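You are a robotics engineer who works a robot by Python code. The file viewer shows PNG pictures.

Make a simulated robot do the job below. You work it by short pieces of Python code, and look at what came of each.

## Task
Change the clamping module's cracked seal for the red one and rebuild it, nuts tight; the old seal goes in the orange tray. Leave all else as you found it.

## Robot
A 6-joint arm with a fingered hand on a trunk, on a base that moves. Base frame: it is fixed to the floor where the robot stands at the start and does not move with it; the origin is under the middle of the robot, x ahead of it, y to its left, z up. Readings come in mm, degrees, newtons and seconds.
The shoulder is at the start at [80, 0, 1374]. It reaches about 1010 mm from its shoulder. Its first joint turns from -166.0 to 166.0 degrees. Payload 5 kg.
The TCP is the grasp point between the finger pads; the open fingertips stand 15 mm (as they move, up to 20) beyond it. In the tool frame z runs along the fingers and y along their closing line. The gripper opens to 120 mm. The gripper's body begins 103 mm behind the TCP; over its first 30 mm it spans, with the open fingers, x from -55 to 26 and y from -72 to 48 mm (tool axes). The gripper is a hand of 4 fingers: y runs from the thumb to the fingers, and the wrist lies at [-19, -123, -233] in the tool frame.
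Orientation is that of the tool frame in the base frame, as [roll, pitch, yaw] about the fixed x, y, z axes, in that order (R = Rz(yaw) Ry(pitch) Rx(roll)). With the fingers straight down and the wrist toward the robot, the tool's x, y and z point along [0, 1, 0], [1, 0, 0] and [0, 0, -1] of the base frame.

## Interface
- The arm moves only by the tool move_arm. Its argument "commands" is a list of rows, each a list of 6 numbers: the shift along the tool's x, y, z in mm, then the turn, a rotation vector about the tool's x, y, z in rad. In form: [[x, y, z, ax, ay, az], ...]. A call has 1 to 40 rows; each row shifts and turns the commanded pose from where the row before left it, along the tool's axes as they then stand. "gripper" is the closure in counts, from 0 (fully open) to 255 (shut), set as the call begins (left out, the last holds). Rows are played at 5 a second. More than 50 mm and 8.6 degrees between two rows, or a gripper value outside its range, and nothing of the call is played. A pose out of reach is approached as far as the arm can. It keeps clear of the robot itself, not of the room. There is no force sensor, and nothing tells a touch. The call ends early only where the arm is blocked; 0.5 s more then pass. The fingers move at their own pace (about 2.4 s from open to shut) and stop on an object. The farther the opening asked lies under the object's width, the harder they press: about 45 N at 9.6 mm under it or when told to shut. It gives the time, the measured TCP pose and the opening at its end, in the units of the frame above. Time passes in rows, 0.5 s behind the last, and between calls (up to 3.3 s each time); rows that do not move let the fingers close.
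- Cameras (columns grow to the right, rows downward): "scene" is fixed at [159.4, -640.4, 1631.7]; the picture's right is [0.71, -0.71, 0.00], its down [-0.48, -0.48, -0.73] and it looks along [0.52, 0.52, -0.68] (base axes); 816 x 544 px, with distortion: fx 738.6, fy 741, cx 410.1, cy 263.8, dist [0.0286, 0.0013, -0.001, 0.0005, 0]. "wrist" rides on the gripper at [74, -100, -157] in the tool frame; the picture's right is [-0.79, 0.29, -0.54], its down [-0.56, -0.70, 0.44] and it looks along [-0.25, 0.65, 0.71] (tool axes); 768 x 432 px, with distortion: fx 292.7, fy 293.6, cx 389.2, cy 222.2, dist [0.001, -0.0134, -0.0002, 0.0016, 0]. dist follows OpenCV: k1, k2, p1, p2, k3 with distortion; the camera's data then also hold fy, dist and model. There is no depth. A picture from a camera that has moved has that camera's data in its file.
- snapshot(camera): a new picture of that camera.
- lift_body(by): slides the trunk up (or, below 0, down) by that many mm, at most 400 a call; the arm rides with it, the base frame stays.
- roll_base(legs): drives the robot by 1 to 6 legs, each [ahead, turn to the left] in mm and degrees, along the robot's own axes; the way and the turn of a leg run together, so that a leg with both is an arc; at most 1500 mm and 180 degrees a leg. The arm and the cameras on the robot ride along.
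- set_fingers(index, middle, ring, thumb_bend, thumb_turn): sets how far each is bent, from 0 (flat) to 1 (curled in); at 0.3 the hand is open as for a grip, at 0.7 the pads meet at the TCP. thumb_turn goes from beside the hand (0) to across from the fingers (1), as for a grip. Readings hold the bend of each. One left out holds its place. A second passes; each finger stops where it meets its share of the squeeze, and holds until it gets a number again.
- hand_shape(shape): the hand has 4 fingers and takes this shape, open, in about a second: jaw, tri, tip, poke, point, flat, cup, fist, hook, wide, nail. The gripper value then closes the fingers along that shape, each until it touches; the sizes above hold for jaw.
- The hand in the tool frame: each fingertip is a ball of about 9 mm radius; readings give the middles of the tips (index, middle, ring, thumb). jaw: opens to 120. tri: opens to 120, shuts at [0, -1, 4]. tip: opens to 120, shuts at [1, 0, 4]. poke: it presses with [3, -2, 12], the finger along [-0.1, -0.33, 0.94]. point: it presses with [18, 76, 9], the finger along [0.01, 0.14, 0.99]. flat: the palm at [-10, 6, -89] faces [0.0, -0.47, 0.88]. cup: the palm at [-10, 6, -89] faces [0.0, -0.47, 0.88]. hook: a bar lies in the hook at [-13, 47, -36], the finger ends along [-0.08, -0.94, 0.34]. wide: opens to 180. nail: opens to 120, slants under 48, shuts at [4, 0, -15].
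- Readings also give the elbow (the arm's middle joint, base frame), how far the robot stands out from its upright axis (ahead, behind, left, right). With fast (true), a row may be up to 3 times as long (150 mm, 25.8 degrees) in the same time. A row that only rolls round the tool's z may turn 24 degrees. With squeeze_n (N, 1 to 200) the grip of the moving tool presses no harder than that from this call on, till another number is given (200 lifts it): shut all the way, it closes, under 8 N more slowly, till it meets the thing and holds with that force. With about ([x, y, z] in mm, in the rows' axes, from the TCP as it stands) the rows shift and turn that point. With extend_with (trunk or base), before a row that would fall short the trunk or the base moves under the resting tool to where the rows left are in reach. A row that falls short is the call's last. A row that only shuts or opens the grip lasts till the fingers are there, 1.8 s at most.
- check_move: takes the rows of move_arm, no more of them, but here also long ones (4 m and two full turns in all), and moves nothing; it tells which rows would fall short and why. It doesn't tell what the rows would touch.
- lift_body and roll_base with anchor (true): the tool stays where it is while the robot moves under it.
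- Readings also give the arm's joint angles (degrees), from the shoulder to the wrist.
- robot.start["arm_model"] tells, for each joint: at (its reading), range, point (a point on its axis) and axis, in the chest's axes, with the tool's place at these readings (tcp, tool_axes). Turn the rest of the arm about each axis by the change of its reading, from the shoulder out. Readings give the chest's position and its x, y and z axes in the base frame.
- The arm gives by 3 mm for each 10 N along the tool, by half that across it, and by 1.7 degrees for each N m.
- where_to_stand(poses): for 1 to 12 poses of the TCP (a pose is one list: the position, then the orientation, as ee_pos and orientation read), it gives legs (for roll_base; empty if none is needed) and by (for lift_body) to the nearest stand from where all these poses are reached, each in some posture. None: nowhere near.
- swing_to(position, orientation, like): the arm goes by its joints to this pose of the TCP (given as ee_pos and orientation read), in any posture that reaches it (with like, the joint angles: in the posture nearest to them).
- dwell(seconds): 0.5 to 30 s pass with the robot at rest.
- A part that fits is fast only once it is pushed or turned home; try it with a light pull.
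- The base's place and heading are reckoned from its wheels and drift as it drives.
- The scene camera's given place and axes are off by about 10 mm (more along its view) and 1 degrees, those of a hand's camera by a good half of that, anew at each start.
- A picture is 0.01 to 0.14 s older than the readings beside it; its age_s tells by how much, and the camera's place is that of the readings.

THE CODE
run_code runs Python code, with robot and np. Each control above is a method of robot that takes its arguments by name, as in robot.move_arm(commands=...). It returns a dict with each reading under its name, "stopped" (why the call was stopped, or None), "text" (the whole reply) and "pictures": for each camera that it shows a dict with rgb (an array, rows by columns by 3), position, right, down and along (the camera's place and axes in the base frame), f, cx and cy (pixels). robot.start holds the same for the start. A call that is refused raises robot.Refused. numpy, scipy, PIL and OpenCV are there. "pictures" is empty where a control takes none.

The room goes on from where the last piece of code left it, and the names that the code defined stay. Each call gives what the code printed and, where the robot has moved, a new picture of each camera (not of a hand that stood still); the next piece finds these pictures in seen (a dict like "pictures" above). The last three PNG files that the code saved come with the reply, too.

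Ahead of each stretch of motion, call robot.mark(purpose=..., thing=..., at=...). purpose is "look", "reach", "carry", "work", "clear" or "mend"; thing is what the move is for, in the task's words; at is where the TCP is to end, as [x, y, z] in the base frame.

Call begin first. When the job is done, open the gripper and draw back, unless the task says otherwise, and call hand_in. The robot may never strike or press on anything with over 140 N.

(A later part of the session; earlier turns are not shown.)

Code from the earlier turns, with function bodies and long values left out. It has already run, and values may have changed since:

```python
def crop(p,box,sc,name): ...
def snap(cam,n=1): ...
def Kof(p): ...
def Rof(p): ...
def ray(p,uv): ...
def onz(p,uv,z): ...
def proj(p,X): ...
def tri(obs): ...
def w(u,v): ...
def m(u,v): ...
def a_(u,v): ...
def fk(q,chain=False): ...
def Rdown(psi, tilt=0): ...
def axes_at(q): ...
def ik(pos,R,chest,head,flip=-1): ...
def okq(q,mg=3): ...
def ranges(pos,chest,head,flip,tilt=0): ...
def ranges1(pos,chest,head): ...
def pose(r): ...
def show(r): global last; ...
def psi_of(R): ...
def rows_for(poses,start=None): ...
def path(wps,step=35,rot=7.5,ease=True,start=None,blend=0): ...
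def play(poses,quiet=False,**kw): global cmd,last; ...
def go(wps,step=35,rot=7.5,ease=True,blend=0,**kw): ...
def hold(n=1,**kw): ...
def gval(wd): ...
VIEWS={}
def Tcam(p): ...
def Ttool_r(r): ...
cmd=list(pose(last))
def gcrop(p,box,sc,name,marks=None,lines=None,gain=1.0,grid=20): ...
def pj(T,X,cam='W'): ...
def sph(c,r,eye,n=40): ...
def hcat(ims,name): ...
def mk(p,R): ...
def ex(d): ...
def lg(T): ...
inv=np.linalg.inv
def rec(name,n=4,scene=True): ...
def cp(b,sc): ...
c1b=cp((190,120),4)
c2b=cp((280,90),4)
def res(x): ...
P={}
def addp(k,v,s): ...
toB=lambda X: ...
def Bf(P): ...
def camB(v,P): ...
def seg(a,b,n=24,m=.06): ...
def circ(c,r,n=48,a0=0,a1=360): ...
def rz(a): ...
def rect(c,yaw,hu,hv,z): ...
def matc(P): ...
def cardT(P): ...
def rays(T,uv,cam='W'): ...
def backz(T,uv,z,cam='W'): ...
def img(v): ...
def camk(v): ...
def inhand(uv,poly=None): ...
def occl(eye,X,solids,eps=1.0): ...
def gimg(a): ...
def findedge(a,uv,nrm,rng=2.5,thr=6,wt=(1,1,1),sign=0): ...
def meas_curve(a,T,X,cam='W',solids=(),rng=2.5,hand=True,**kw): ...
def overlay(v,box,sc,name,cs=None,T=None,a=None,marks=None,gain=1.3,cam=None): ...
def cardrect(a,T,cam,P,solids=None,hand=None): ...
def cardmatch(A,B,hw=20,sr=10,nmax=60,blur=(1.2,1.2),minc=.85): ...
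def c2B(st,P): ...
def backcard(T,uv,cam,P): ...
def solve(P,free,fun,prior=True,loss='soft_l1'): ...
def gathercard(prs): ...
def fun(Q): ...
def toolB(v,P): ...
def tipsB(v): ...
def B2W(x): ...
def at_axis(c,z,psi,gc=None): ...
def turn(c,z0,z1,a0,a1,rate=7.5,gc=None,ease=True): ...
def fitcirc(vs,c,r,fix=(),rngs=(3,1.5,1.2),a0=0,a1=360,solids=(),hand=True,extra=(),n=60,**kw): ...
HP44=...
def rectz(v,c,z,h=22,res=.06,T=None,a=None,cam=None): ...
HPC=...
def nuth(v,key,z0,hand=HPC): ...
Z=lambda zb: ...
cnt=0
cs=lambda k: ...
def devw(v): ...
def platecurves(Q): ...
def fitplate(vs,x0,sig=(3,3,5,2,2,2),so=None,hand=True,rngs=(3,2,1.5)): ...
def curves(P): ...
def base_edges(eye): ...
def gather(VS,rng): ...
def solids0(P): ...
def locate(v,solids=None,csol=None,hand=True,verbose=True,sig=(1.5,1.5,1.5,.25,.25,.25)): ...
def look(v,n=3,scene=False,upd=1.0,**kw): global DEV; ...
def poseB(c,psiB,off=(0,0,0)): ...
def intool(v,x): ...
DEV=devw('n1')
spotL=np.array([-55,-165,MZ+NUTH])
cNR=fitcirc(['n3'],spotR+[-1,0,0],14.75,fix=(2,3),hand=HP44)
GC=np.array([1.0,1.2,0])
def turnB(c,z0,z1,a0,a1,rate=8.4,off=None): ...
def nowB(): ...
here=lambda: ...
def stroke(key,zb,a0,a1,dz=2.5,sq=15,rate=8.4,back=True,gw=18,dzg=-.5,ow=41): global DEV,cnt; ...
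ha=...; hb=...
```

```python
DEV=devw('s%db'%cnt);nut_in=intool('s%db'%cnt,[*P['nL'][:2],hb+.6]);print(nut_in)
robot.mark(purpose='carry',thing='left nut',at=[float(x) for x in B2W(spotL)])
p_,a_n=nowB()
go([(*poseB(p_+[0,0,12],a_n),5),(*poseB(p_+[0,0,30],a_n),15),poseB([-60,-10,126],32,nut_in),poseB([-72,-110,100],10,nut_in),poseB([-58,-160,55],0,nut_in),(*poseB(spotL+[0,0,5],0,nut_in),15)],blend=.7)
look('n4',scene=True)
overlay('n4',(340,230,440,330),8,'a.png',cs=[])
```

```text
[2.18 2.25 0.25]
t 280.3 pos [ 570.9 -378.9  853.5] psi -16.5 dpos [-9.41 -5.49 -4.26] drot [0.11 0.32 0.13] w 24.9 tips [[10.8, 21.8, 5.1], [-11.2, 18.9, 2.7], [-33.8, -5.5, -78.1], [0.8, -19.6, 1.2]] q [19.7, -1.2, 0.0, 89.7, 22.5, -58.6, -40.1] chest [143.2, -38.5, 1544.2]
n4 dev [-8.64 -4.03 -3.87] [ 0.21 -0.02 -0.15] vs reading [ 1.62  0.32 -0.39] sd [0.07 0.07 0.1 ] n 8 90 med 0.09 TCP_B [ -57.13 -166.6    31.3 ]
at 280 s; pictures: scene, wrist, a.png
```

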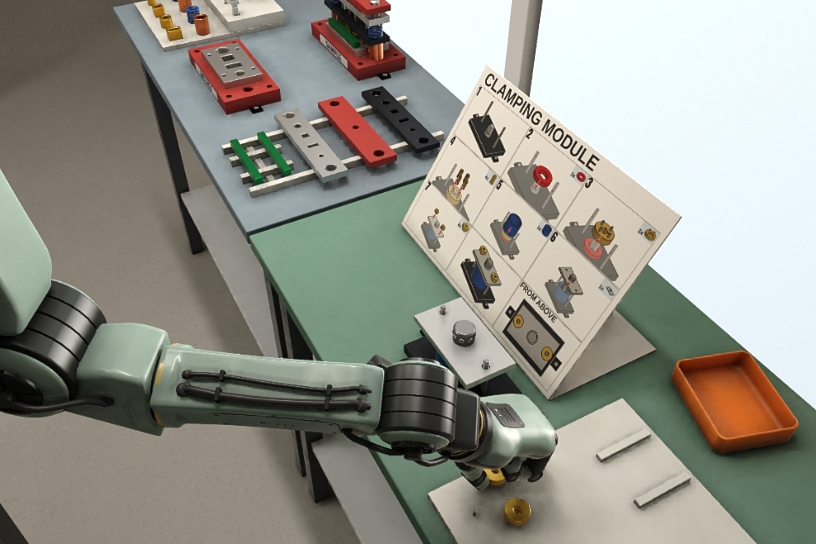

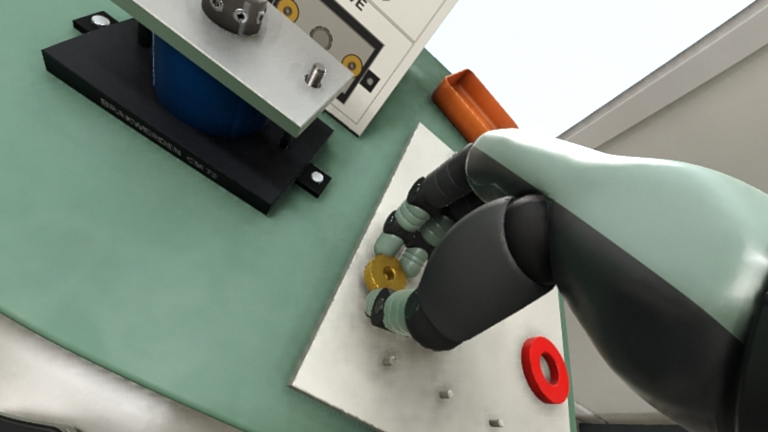

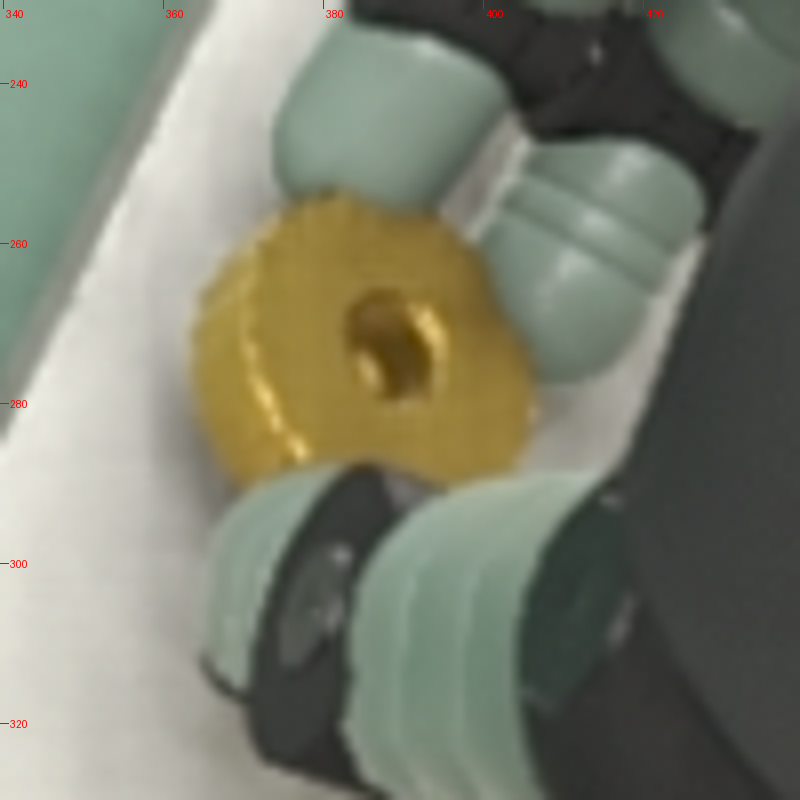

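```python
go([(cmd[0]-[0,0,5.2],cmd[1])],step=3)
robot.mark(purpose='clear',thing='left nut',at=[float(x) for x in cmd[0]+[0,0,40]])
hold(1,gripper=gval(46))
look('n5')
cNL=fitcirc(['n5'],spotL+[1,0,0],14.75,fix=(2,3),hand=HP44,rngs=(4,2,1.2));print('nut on mat',cNL,fitcirc.info)
overlay('n5',(340,230,440,330),8,'a.png',cs=[circ(cNL,14.75),circ(cNL,4.5)])
robot.mark(purpose='reach',thing='top plate',at=[float(x) for x in B2W([0,0,92])])
t0=toolB('n5',P)[:3,3]
go([(*poseB(t0+[0,0,30],0),20),poseB([-50,-135,115],0),poseB([-8,-25,132],0),(*poseB([0,0,118],0,GC),18)],blend=.7)
look('p0',scene=True)
overlay('p0',(260,180,480,380),5,'b.png',cs=list(curves(P).values())+[circ([0,0,97.5],12.5),circ([0,0,75],15.5)])
```

```text
t 281.1 pos [ 571.  -376.2  848.6] psi -16.5 dpos [-9.31 -2.79 -3.96] drot [0.11 0.32 0.13] w 24.6 tips [[10.8, 21.8, 5.1], [-11.8, 19.2, 3.9], [-33.8, -5.5, -78.1], [0.1, -19.6, 2.9]] q [19.5, -1.2, 0.0, 88.8, 22.7, -57.7, -40.3] chest [142.8, -38.4, 1544.2]
t 282.8 pos [ 571.  -376.1  848.2] psi -16.5 dpos [-9.31 -2.69 -4.36] drot [0.11 0.32 0.13] w 44.2 tips [[11.2, 32.6, 6.3], [-10.9, 31.4, 4.2], [-32.9, -8.0, -66.0], [-1.3, -32.7, 2.9]] q [19.5, -1.2, 0.0, 88.8, 22.6, -57.7, -40.3] chest [143.0, -38.4, 1544.2]
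n5 dev [-8.41 -3.13 -3.32] [ 0.21 -0.06 -0.15] vs reading [-0.16  0.99 -1.04] sd [0.07 0.07 0.1 ] n 7 89 med 0.09 TCP_B [ -57.16 -165.67   26.65]
nut on mat [ -54.69 -162.72   25.96   14.75] (48, 0.28, array([0.07, 0.06, 0.  , 0.  ]))
t 285.3 pos [ 672.9 -234.6  940.3] psi -16.6 dpos [-8.24 -2.95 -3.53] drot [-0.05  0.16  0.03] w 44.1 tips [[11.2, 32.6, 6.3], [-10.9, 31.4, 4.2], [-33.0, -9.5, -65.0], [0.6, -33.1, 3.6]] q [-8.0, -1.7, 0.0, 104.7, 3.5, -66.4, -5.9] chest [142.9, -38.3, 1544.2]
p0 dev [-8.77 -2.89 -3.64] [ 0.08 -0.03 -0.01] vs reading [-0.1  -0.52  0.1 ] sd [0.07 0.11 0.13] n 105 79 med 0.05 TCP_B [ -1.61  -0.87 117.69]
at 285 s; pictures: scene, wrist, a.png, b.png
```

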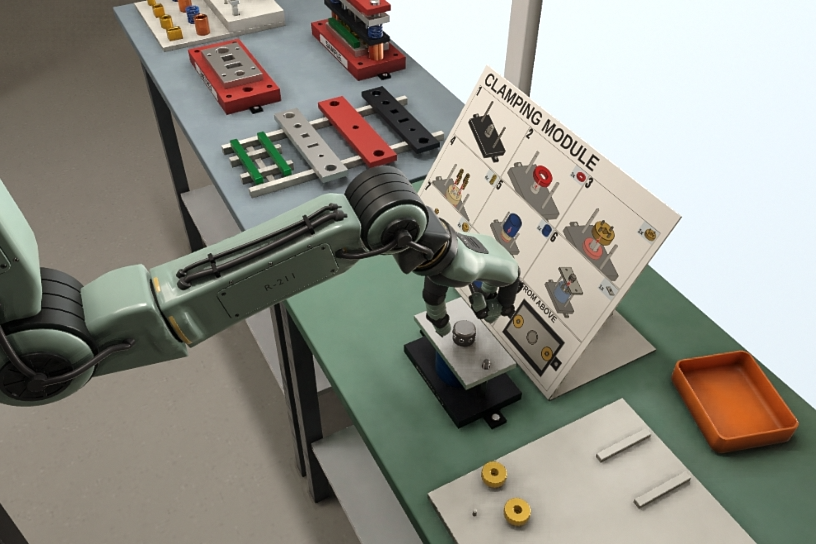

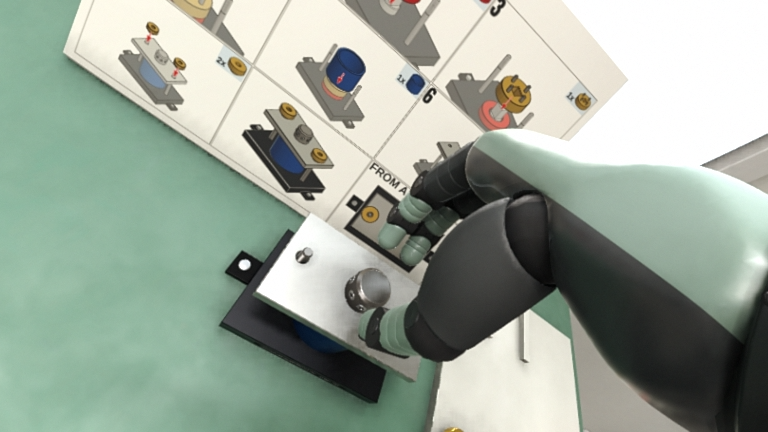

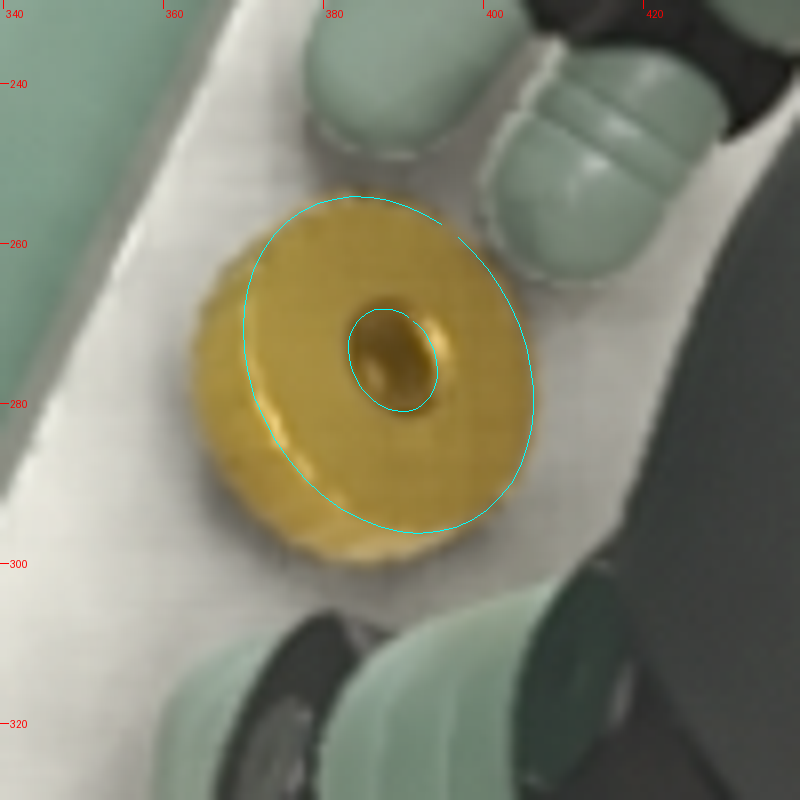

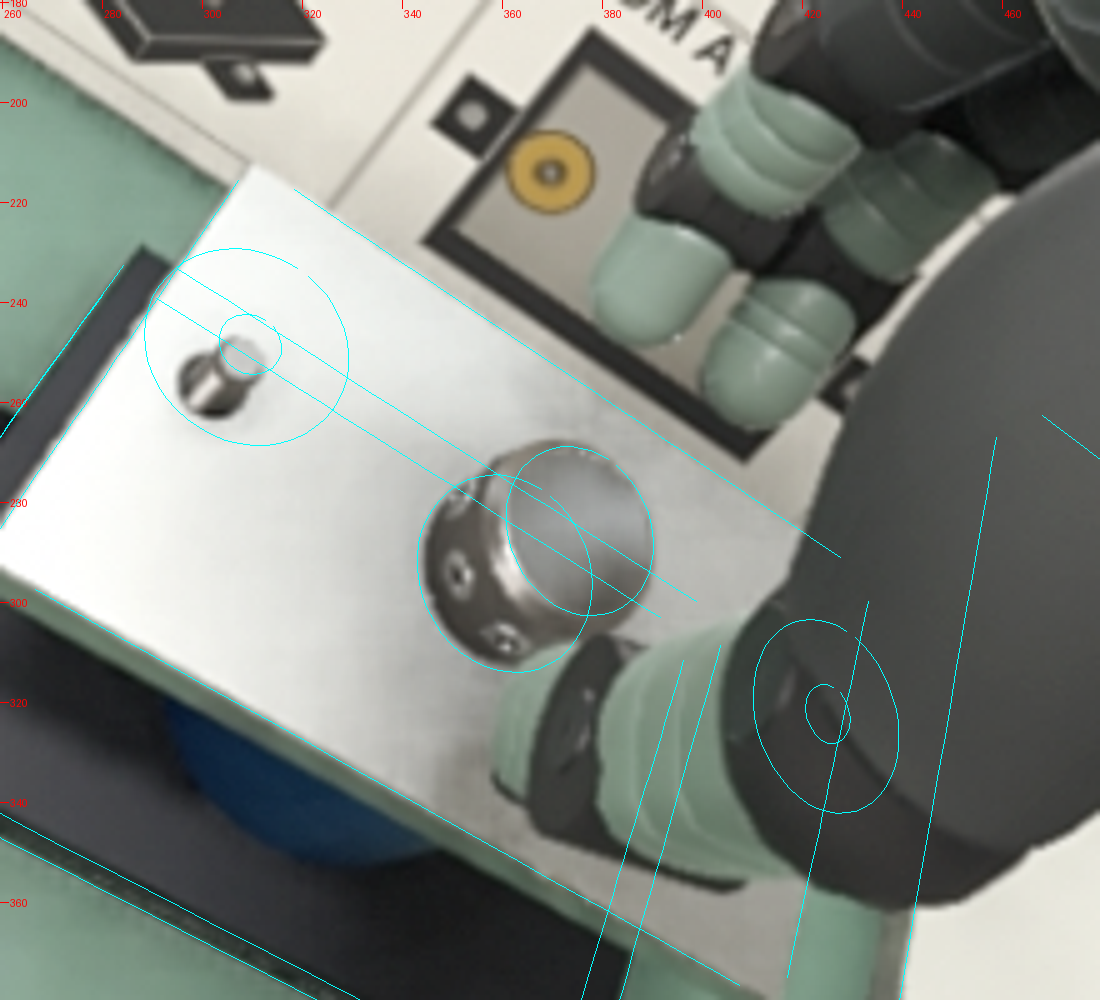

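```python
TS=camB('S',P)
def triB(obs):
    A=np.zeros((3,3));b=np.zeros(3);rs=[]
    for v,uv in obs:
        T=camB(v,P);d=rays(T,[uv],camk(v))[0];d/=np.linalg.norm(d);rs.append((T[:3,3],d));M=np.eye(3)-np.outer(d,d);A+=M;b+=M@T[:3,3]
    X=np.linalg.solve(A,b);return X,[round(float(np.linalg.norm(np.cross(X-o,d))),2) for o,d in rs]
print('rail near end',triB([('S',a_(697,440)),('v1',c1b(737,359)),('v2',c2b(398,607))]))
for zz in (18.5,): print(backz(TS,[a_(697,440),a_(866,357),a_(830,602),a_(1005,510)],zz,'S'))
print('plate',fitplate([('p0','NLF'),(( VIEWS['p0']['S']['rgb'],TS,'S'),'NR')],[0,0,74.9,0,0,0],so=[('c',(0,0),17,76,98)]),fitplate.info)
GC=np.array([.5,1.2,0])
go([(*poseB([0,0,100],0,GC),12),(*poseB([0,0,91],0,GC),6)])
look('p1',n=2);print(intool('p1',[0,0,74.9]))
hold(1,gripper=gval(16),squeeze_n=22)
look('p2',n=2,upd=0)
robot.mark(purpose='carry',thing='top plate',at=[float(x) for x in B2W([127,-240,41])])
go([(cmd[0]+[0,0,24],cmd[1])],step=5)
look('p3',scene=True)
print(fitplate([('p3','NLF')],[0,0,99,0,0,0],so=[('c',(0,0),17,100,123)],hand=HPC),fitplate.info)
gcrop(VIEWS['p3']['S'],(390,270,540,430),7,'a.png',gain=1.5)
```

```text
rail near end (array([  75.37, -201.34,   19.06]), [0.18, 0.72, 0.64])
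[[  75.71 -200.9    18.5 ]
 [ 152.   -202.67   18.5 ]
 [  74.67 -270.62   18.5 ]
 [ 151.26 -272.5    18.5 ]]
plate [ 0.15  0.27 74.59 -0.14  0.1  -0.24] ([('N', 16), ('L', 30), ('F', 25), ('N', 30), ('R', 30)], 0.1, array([0.16, 0.05, 0.29, 0.25, 0.19, 0.11]))
t 286.4 pos [ 673.8 -234.4  913.4] psi -16.6 dpos [-7.82 -2.99 -3.75] drot [0.08 0.23 0.03] w 44.1 tips [[11.2, 32.6, 6.3], [-10.9, 31.4, 4.2], [-33.0, -9.5, -65.0], [0.6, -33.1, 3.6]] q [-8.1, -1.9, 0.0, 100.4, 3.7, -62.0, -6.2] chest [143.0, -38.4, 1544.2]
p1 dev [-8.2  -2.95 -3.71] [ 0.06  0.07 -0.01] vs reading [-0.07 -0.37 -0.03] sd [0.06 0.07 0.12] n 103 65 med 0.07 TCP_B [-0.63 -0.39 90.92]
[ 0.37  0.65 16.02]
t 287.9 pos [ 672.  -234.6  912.7] psi -16.6 dpos [-9.62 -3.19 -4.45] drot [0.08 0.23 0.03] w 22.2 tips [[11.7, 19.1, 4.2], [-10.7, 18.9, 3.7], [-32.5, -8.3, -72.5], [-0.3, -21.8, 3.1]] q [-8.0, -2.0, 0.0, 100.4, 3.7, -61.9, -6.2] chest [143.0, -38.5, 1544.2]
p2 dev [-9.08 -2.91 -4.58] [0.12 0.07 0.  ] vs reading [0.42 0.44 0.13] sd [0.06 0.07 0.12] n 103 64 med 0.06 TCP_B [-1.48 -0.61 90.06]
t 290.4 pos [ 672.7 -235.   937.6] psi -16.6 dpos [-8.92 -3.59 -3.55] drot [0.08 0.23 0.03] w 21.7 tips [[11.7, 19.1, 4.2], [-10.7, 18.9, 3.7], [-33.5, -5.3, -77.3], [0.1, -19.7, 2.9]] q [-7.9, -1.8, 0.0, 104.5, 3.7, -66.1, -6.0] chest [143.3, -39.6, 1542.3]
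p3 dev [-9.36 -3.48 -3.62] [ 0.14  0.05 -0.02] vs reading [-0.02 -0.46  0.08] sd [0.07 0.11 0.13] n 105 78 med 0.05 TCP_B [ -1.62  -1.24 115.01]
[ 0.56 -0.37 98.92 -1.69  0.38 -0.82] ([('N', 14), ('L', 30), ('F', 6)], 0.16, array([1.42, 0.09, 2.66, 0.52, 1.41, 0.12]))
at 290 s; pictures: scene, wrist, a.png
```

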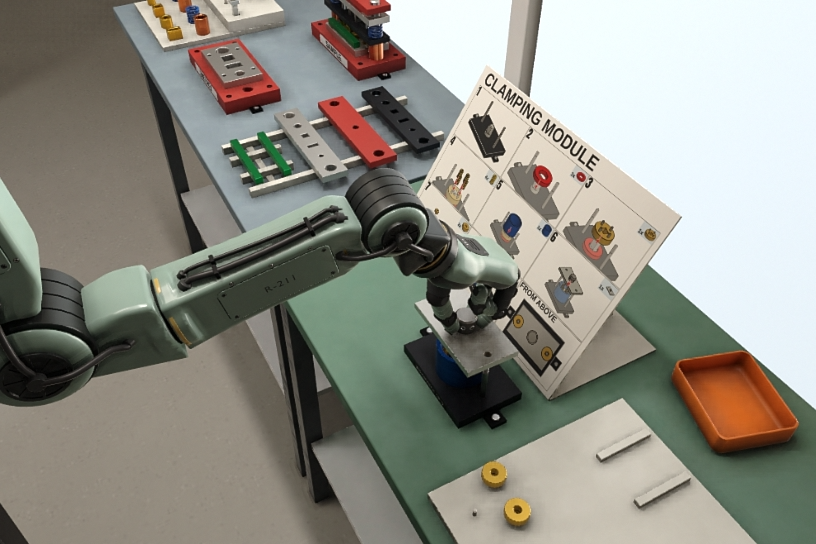

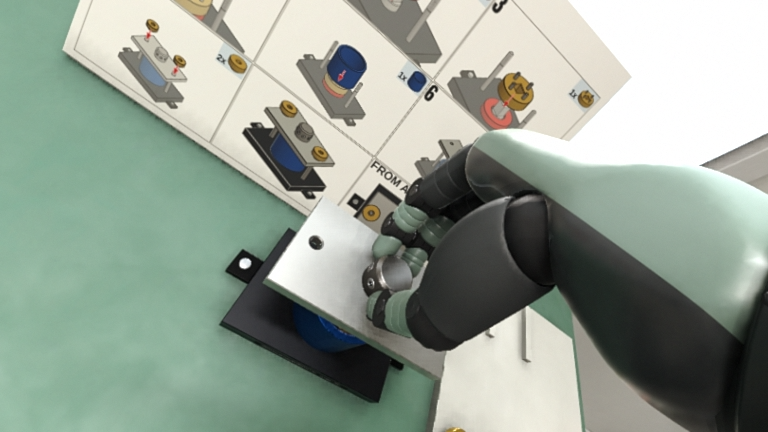

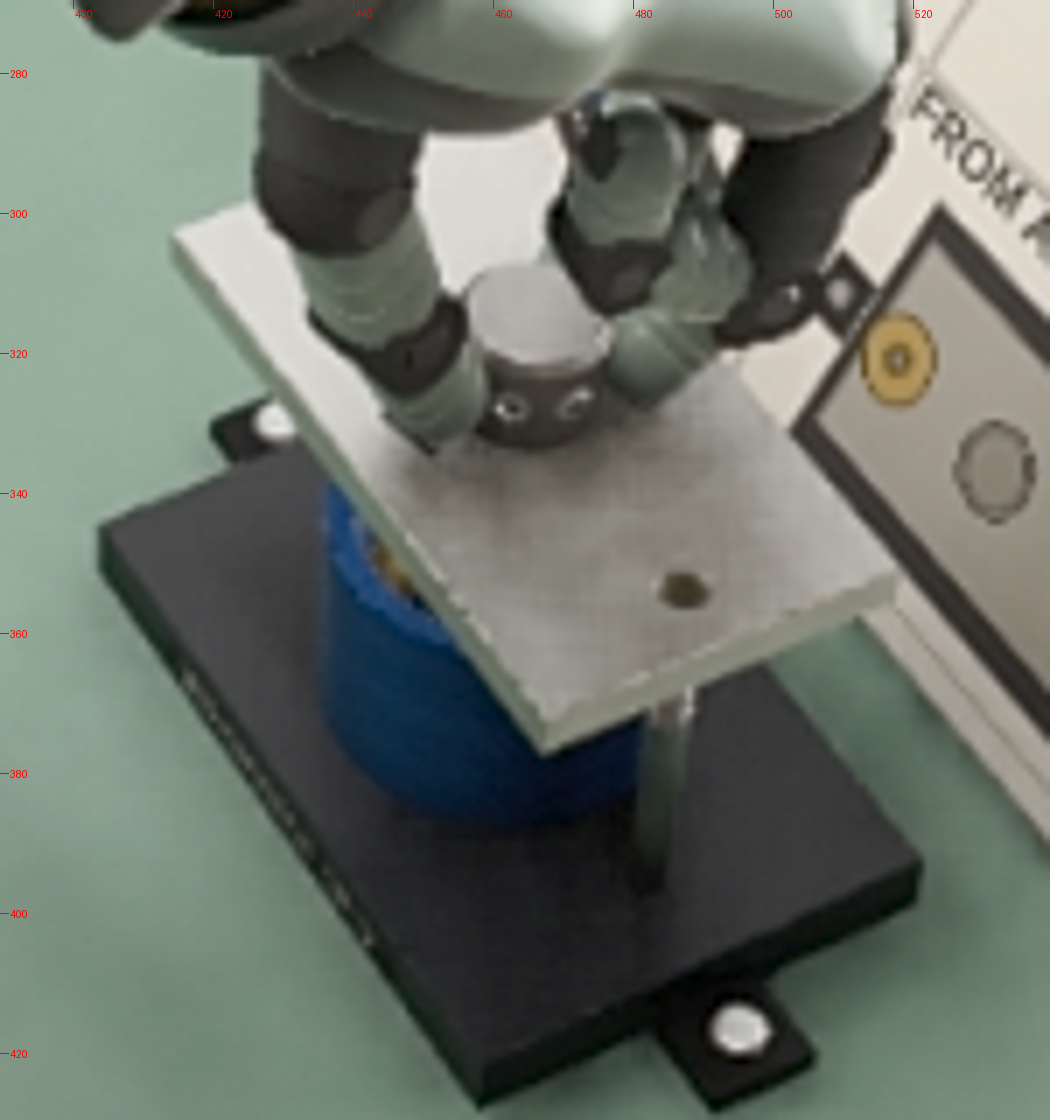

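```python
q=rect((0,0),0,37.6,67.4,0)
for v in ('S','v1','v2','p0'):
    T=camB(v,P);o=[]
    for zz in (65,66,67,68):
        X=seg(q[0],q[1])+[0,0,zz];i,qq,n=meas_curve(img(v),T,X,camk(v),(),1.6)
        if len(i)>3:
            r0=((pj(T,X[i],camk(v))-qq)*n).sum(1);r1=((pj(T,X[i]+[0,0,1],camk(v))-qq)*n).sum(1);o.append(round(float(np.median(zz-r0/(r1-r0))),2))
    print(v,o)
pl_in=intool('p2',[0,0,74.8]);print(pl_in)
RAIL=np.array([113.5,-236.7,18.8])
go([(*poseB([0,0,125],0,pl_in),14),(*poseB([0,-40,132],0,pl_in),25),poseB([40,-190,118],0,pl_in),poseB([108,-236,75],0,pl_in),(*poseB(RAIL+[0,0,8+16],-.5,pl_in),16)],blend=.8)
SOL=[('b',(113,-237),42,72,18,55),('c',(0,0),36,15,72),('c',cNL,17,10,27),('c',cNR,17,10,27)];CSOL=[((-35,-60,14),(35,60,88))]
look('p4',scene=True)
gcrop(VIEWS['p4']['S'],(390,280,540,440),7,'a.png',gain=1.4)
gcrop(VIEWS['p4']['S'],(550,370,730,544),6,'b.png',gain=1.2)
```

```text
S [65.43, 65.43, 65.34]
v1 [65.43, 65.45, 65.39, 65.9]
v2 [64.79, 64.82, 64.83, 64.83]
p0 [64.97, 65.0, 65.03, 65.1]
[ 0.59  1.52 15.26]
t 293.8 pos [ 713.7 -495.   879.7] psi -17.1 dpos [-9.17 -4.92 -4.41] drot [0.05 0.13 0.03] w 21.7 tips [[11.5, 19.3, 3.3], [-10.7, 18.9, 3.7], [-33.5, -5.3, -77.3], [0.1, -19.7, 2.9]] q [16.1, 26.6, 0.0, 56.0, 21.9, -51.6, -38.1] chest [143.6, -39.0, 1542.2]
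p4 dev [-9.6  -2.34 -3.6 ] [ 0.19  0.09 -0.07] vs reading [ 2.34 -1.16 -0.81] sd [0.08 0.21 0.09] n 41 41 med 0.1 TCP_B [ 111.43 -236.26   58.08]
at 294 s; pictures: scene, wrist, a.png, b.png
```

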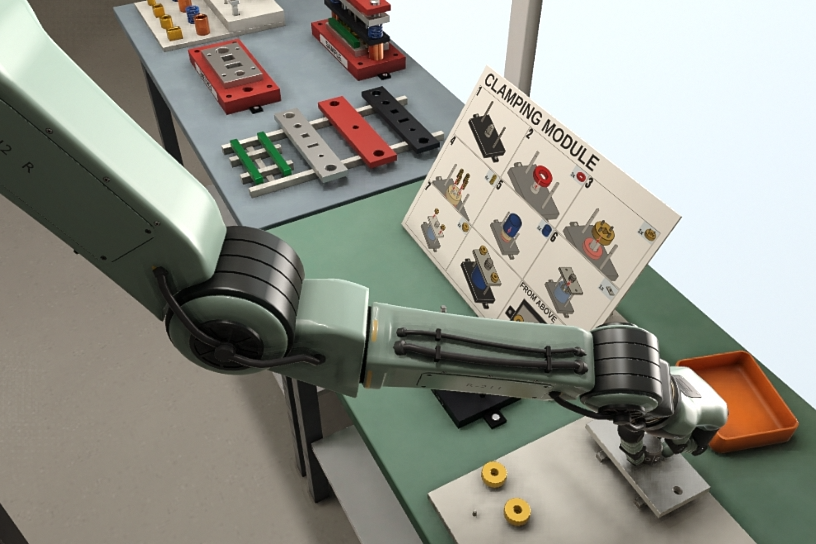

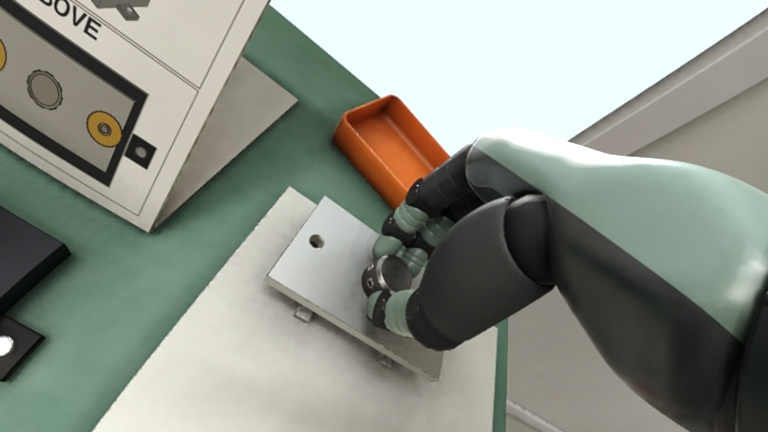

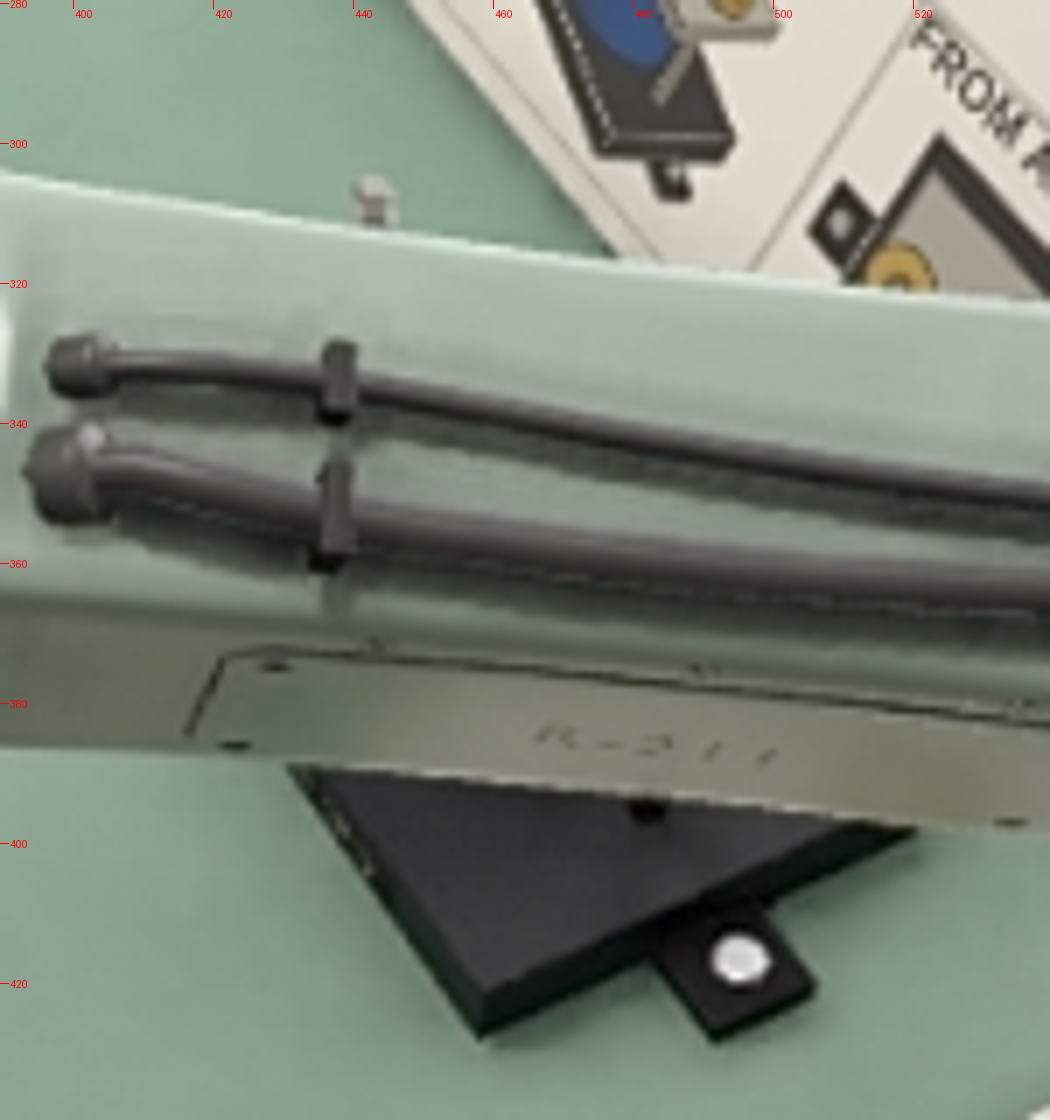

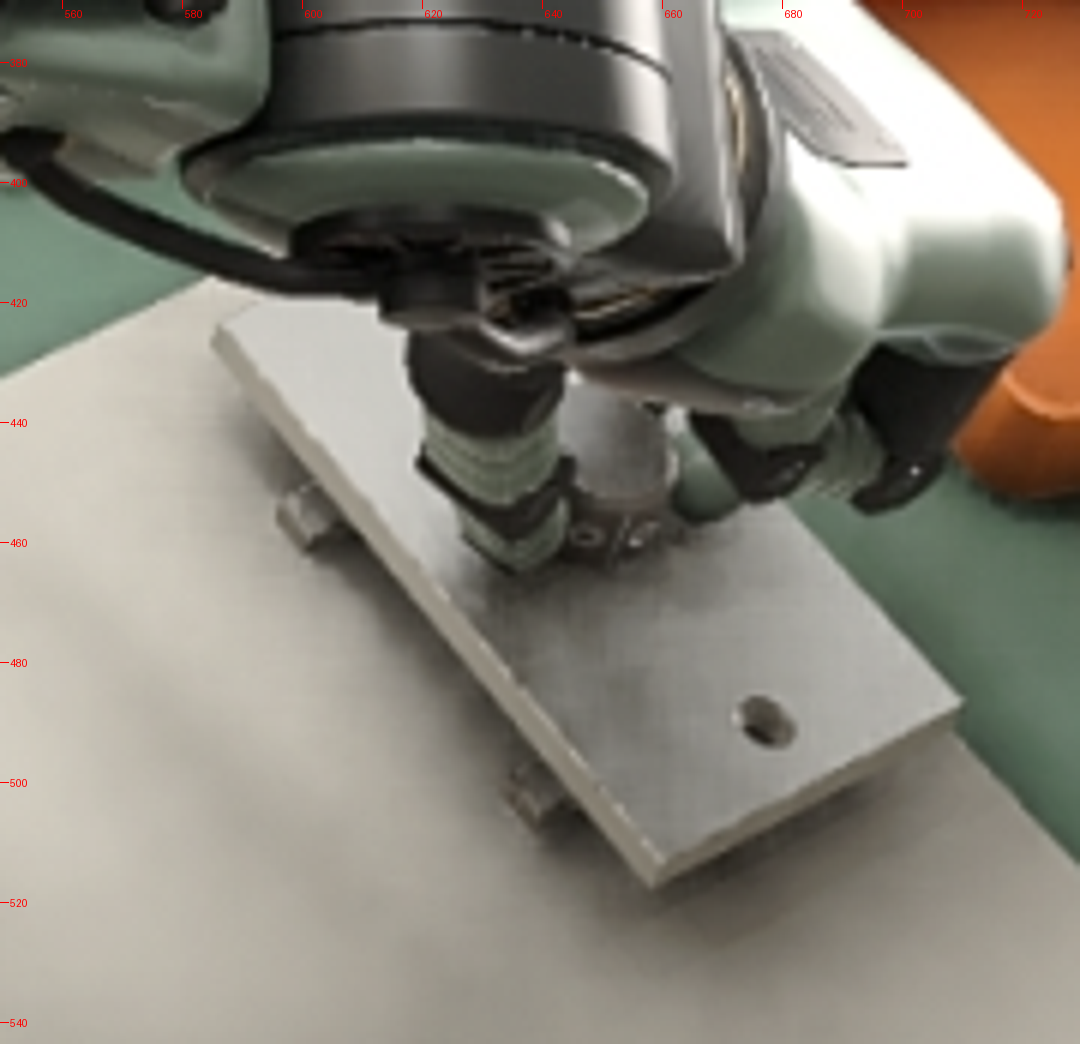

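```python
go([(cmd[0]-[0,0,10],cmd[1],6),(cmd[0]-[0,0,14.0],cmd[1],3)])
look('p5',n=2,upd=0)
robot.mark(purpose='clear',thing='top plate',at=[float(x) for x in cmd[0]+[0,0,50]])
hold(1,gripper=gval(48))
look('p6',scene=True)
PLM=fitplate([('p6','NLF'),((VIEWS['p6']['S']['rgb'],TS,'S'),'NRF')],[113,-236.5,28.8,0,0,-1],so=[('c',(113,-236),17,30,52)]);print(PLM,fitplate.info)
robot.mark(purpose='reach',thing='blue sleeve',at=[float(x) for x in B2W([0,0,52])])
t0=toolB('p6',P)[:3,3]
go([(*poseB(t0+[0,0,35],0),20),poseB([60,-200,115],0),poseB([5,-90,130],0),poseB([0,-5,128],0),(*poseB([0,0,112],0,GC),18)],blend=.8,gripper=gval(90))
SOL=[('b',(113,-237),42,72,18,30),('c',(0,0),35,15,72),('c',cNL,17,10,27),('c',cNR,17,10,27),('c',(0,53.6),6,15,88),('c',(0,-53.6),6,15,88)]
look('b0',scene=True)
gcrop(VIEWS['b0']['W'],(240,200,440,400),6,'a.png',gain=1.5)
gcrop(VIEWS['b0']['S'],(390,280,540,440),7,'b.png',gain=1.5)
```

```text
t 294.9 pos [ 714.8 -495.5  866.2] psi -17.1 dpos [-8.07 -5.42 -3.91] drot [0.15 0.1  0.03] w 21.8 tips [[11.5, 19.3, 3.3], [-10.7, 18.9, 3.7], [-33.5, -5.3, -77.3], [0.1, -19.7, 2.9]] q [16.0, 27.4, 0.0, 52.4, 22.8, -49.0, -39.5] chest [143.5, -38.9, 1542.2]
p5 dev [-8.93 -2.26 -2.67] [ 0.18  0.13 -0.08] vs reading [ 2.76 -1.75 -1.24] sd [0.08 0.2  0.08] n 36 39 med 0.09 TCP_B [ 112.06 -235.99   45.01]
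t 296.4 pos [ 714.  -492.2  865.8] psi -17.1 dpos [-8.87 -2.12 -4.31] drot [0.02 0.04 0.03] w 48.0 tips [[10.8, 33.1, 5.0], [-11.0, 32.8, 4.1], [-33.0, -8.9, -65.7], [-0.8, -33.9, 3.0]] q [16.0, 27.4, 0.0, 52.3, 22.8, -48.9, -39.5] chest [142.1, -39.0, 1543.8]
p6 dev [-9.72 -1.59 -2.63] [ 0.1   0.1  -0.05] vs reading [ 0.25 -0.97 -1.67] sd [0.07 0.19 0.08] n 39 40 med 0.1 TCP_B [ 111.11 -235.58   45.05]
[ 114.15 -235.54   29.33   -0.78    0.02   -1.98] ([('N', 12), ('L', 30), ('F', 9), ('N', 27), ('R', 30), ('F', 18)], 0.2, array([0.18, 0.04, 0.29, 0.2 , 0.2 , 0.1 ]))
t 299.2 pos [ 671.5 -234.4  934.5] psi -16.5 dpos [-11.1   -1.69  -2.64] drot [-0.02  0.26  0.13] w 89.8 tips [[11.5, 54.5, 4.6], [-11.1, 53.8, 5.4], [-32.8, -8.0, -65.0], [0.1, -55.3, 3.1]] q [-8.0, -1.9, 0.0, 104.0, 3.6, -65.4, -6.1] chest [142.2, -39.0, 1543.8]
b0 dev [-10.81  -2.17  -2.61] [-0.   -0.07 -0.04] vs reading [-0.38  0.41 -0.04] sd [0.06 0.1  0.14] n 111 78 med 0.05 TCP_B [ -2.08  -1.36 112.03]
at 299 s; pictures: scene, wrist, a.png, b.png
```

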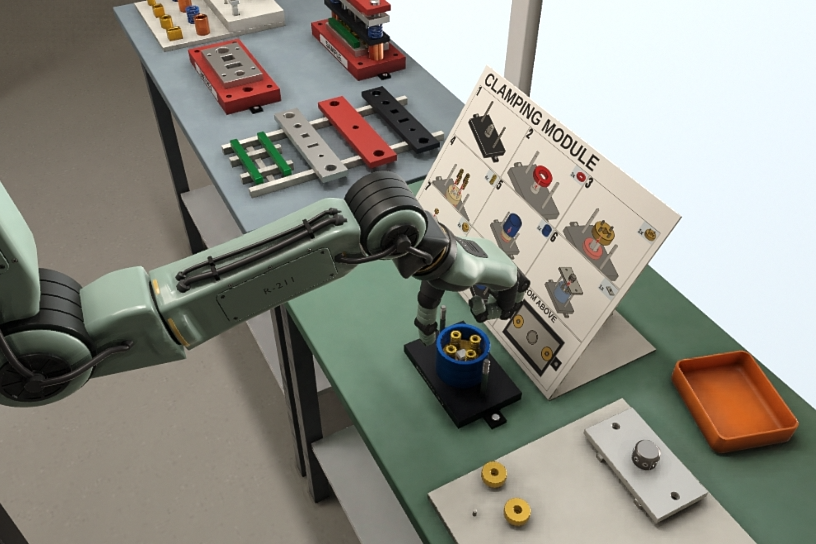

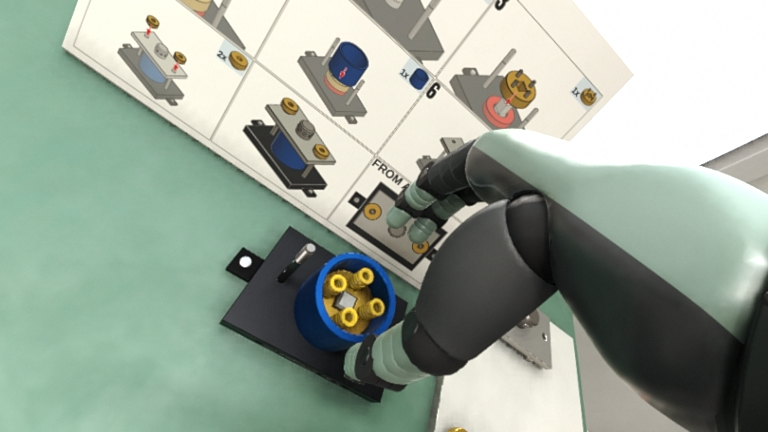

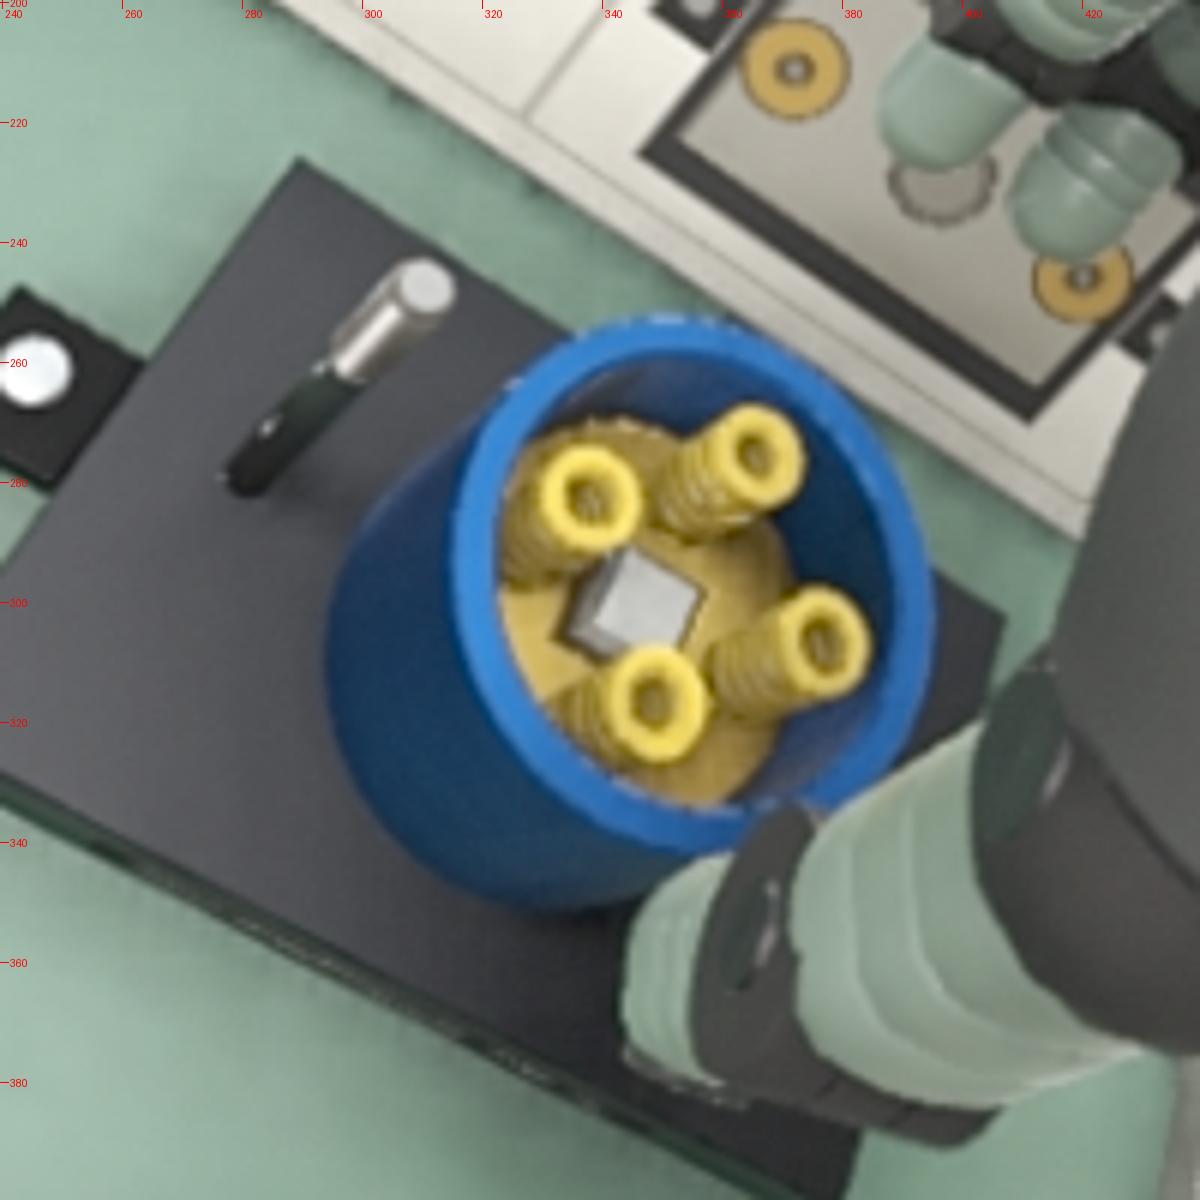

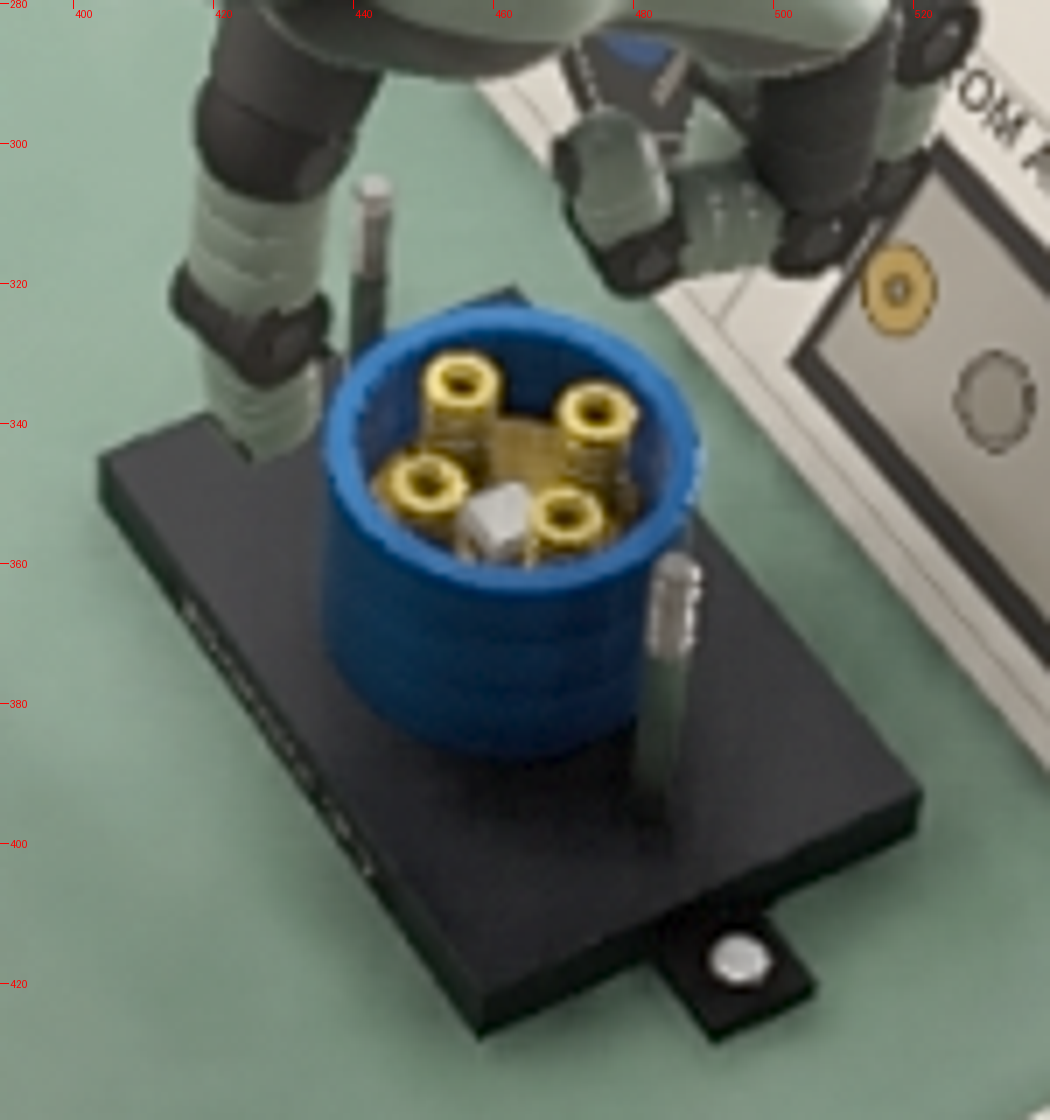

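```python
Sv=lambda v:(VIEWS[v]['S']['rgb'],camB('S',P),'S')
HP90=np.array([[380,215],[390,195],[405,165],[470,125],[520,118],[770,160],[770,440],[640,440],[545,300],[470,385],[400,396],[338,380],[342,345],[368,329],[400,316],[412,300],[422,262],[410,247],[388,232]],np.float32)
so=[('c',(0,-53.6),5.5,15,88)]
slo=fitcirc(['b0',Sv('b0')],[0,0,65],33.5,hand=HP90,solids=so);print('sleeve out',slo,fitcirc.info)
sli=fitcirc(['b0',Sv('b0')],[0,0,65],28.5,hand=HP90,solids=so);print('sleeve in',sli,fitcirc.info)
cw=cp((240,200),6);cs7=cp((390,280),7)
SPR=[]
for a,b in [((757,453),(461,384)),((820,642),(597,412)),((655,701),(566,516)),((592,496),(427,483))]:
    X,e=triB([('b0',cw(*a)),('S',cs7(*b))]);c=fitcirc(['b0',Sv('b0')],X,3.2,rngs=(1.5,1.2),hand=HP90,n=24);c2_=fitcirc(['b0',Sv('b0')],X,6.6,rngs=(1.5,1.2),hand=HP90,n=30);SPR.append(X);print('spring',X,e,c,c2_)
print('post',triB([('b0',cw(645,603)),('S',cs7(500,510))]))
print('studL',triB([('b0',cw(427,286)),('S',cs7(374,187))]), triB([('b0',cw(427,286)),('p0',cp((260,180),5)(243,357)),('S',cs7(374,187))]))
print('studR',backz(TS,[cs7(678,566)],86.5,'S'))
# ring finger joints in the tool frame
def tritool(obs):
    A=np.zeros((3,3));b=np.zeros(3);rs=[]
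    for v,uv in obs:
        T=inv(toolB(v,P))@camB('S',P);d=rays(T,[uv],'S')[0];d/=np.linalg.norm(d);rs.append((T[:3,3],d));M=np.eye(3)-np.outer(d,d);A+=M;b+=M@T[:3,3]
    X=np.linalg.solve(A,b);return X,[round(float(np.linalg.norm(np.cross(X-o,d))),2) for o,d in rs]
c3=cp((390,250),6)
print('ring DIP cap',tritool([('v3',c3(556,514)),('v2',cs(713,803)),('b0',cs7(658,263))]))
print('ring PIP cap',tritool([('v3',c3(703,608)),('v2',cs(897,808)),('b0',cs7(824,238))]))
hcat([overlay('b0',(280,230,420,370),6,'a.png',cs=[circ(slo,slo[3]),circ(sli,sli[3]),circ([*slo[:2],14.3],slo[3])]+[circ(x,6.7) for x in SPR]),rectz('b0',(0,0),50,h=25,res=.06)],'a.png')
```

```text
sleeve out [ 0.02  0.21 65.19 35.51] (101, 0.11, array([0.09, 0.06, 0.12, 0.04]))
sleeve in [ 0.18  0.64 64.62 29.95] (112, 0.19, array([0.09, 0.06, 0.12, 0.04]))
spring [-1.56  7.66 83.55] [7.54, 7.54] [-1.28  7.69 84.29  2.64] [-2.08  8.92 84.17  6.23]
spring [  1.26 -13.63  79.7 ] [8.45, 8.45] [  1.67 -13.04  79.56   3.58] [  1.74 -13.92  79.16   6.5 ]
spring [-1.13 -8.5  46.12] [9.35, 9.35] [-1.16 -8.12 45.84  2.52] [-0.6  -7.05 45.11  6.98]
spring [-0.99 15.27 47.67] [8.76, 8.76] [-0.61 14.   46.9   2.71] [-2.16 15.65 48.08  6.82]
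post (array([-0.64,  0.69, 46.44]), [0.54, 0.54])
studL (array([-0.02, 53.38, 86.82]), [0.03, 0.03]) (array([ 0.05, 53.41, 86.81]), [0.04, 0.1, 0.08])
studR [[  0.28 -53.92  86.5 ]]
Traceback (most recent call last):
  File "code42", line 21, in <module>
    print('ring DIP cap',tritool([('v3',c3(556,514)),('v2',cs(713,803)),('b0',cs7(658,263))]))
                                                           ~~^^^^^^^^^
TypeError: <lambda>() takes 1 positional argument but 2 were given
at 299 s; pictures: none, as the robot has not moved
```

```python
SPR=[]
for a,b in [((592,496),(461,384)),((757,453),(597,412)),((820,642),(566,516)),((655,701),(427,483))]:
    X,e=triB([('b0',cw(*a)),('S',cs7(*b))]);c2_=fitcirc(['b0',Sv('b0')],X,6.6,rngs=(1.5,1.2),hand=HP90,n=30);SPR.append(X);print('spring',X,e,c2_)
c6=cp((400,260),6)
print('ring DIP cap',tritool([('v3',c3(556,514)),('v2',c6(713,803)),('b0',cs7(658,263))]))
print('ring PIP cap',tritool([('v3',c3(703,608)),('v2',c6(897,808)),('b0',cs7(824,238))]))
print('mid DIP cap',tritool([('v3',c3(833,650)),('v3',c3(833,650.1))]) if 0 else '')
hcat([overlay('b0',(280,230,420,370),6,'a.png',cs=[circ(slo,slo[3]),circ(sli,sli[3]),circ([*slo[:2],14.3],slo[3])]+[circ(x,6.7) for x in SPR]),rectz('b0',(0,0),46.4,h=25,res=.06)],'a.png')
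gcrop(VIEWS['b0']['W'],(440,40,580,150),8,'b.png')
```

```text
spring [ 0.19 18.79 64.01] [0.18, 0.18] [-0.04 18.9  64.59  6.88]
spring [19.11  0.1  64.23] [0.03, 0.03] [19.    0.   64.53  7.02]
spring [  0.1  -18.82  63.87] [0.15, 0.15] [ -0.11 -18.84  64.72   6.93]
spring [-19.01   0.06  64.54] [0.08, 0.08] [-19.    -0.1   64.83   6.85]
ring DIP cap (array([-43.64,  -2.95, -48.91]), [1.66, 1.28, 0.4])
ring PIP cap (array([-48.96,  28.84, -43.24]), [0.15, 0.36, 0.41])
mid DIP cap
at 299 s; pictures: a.png, b.png
```

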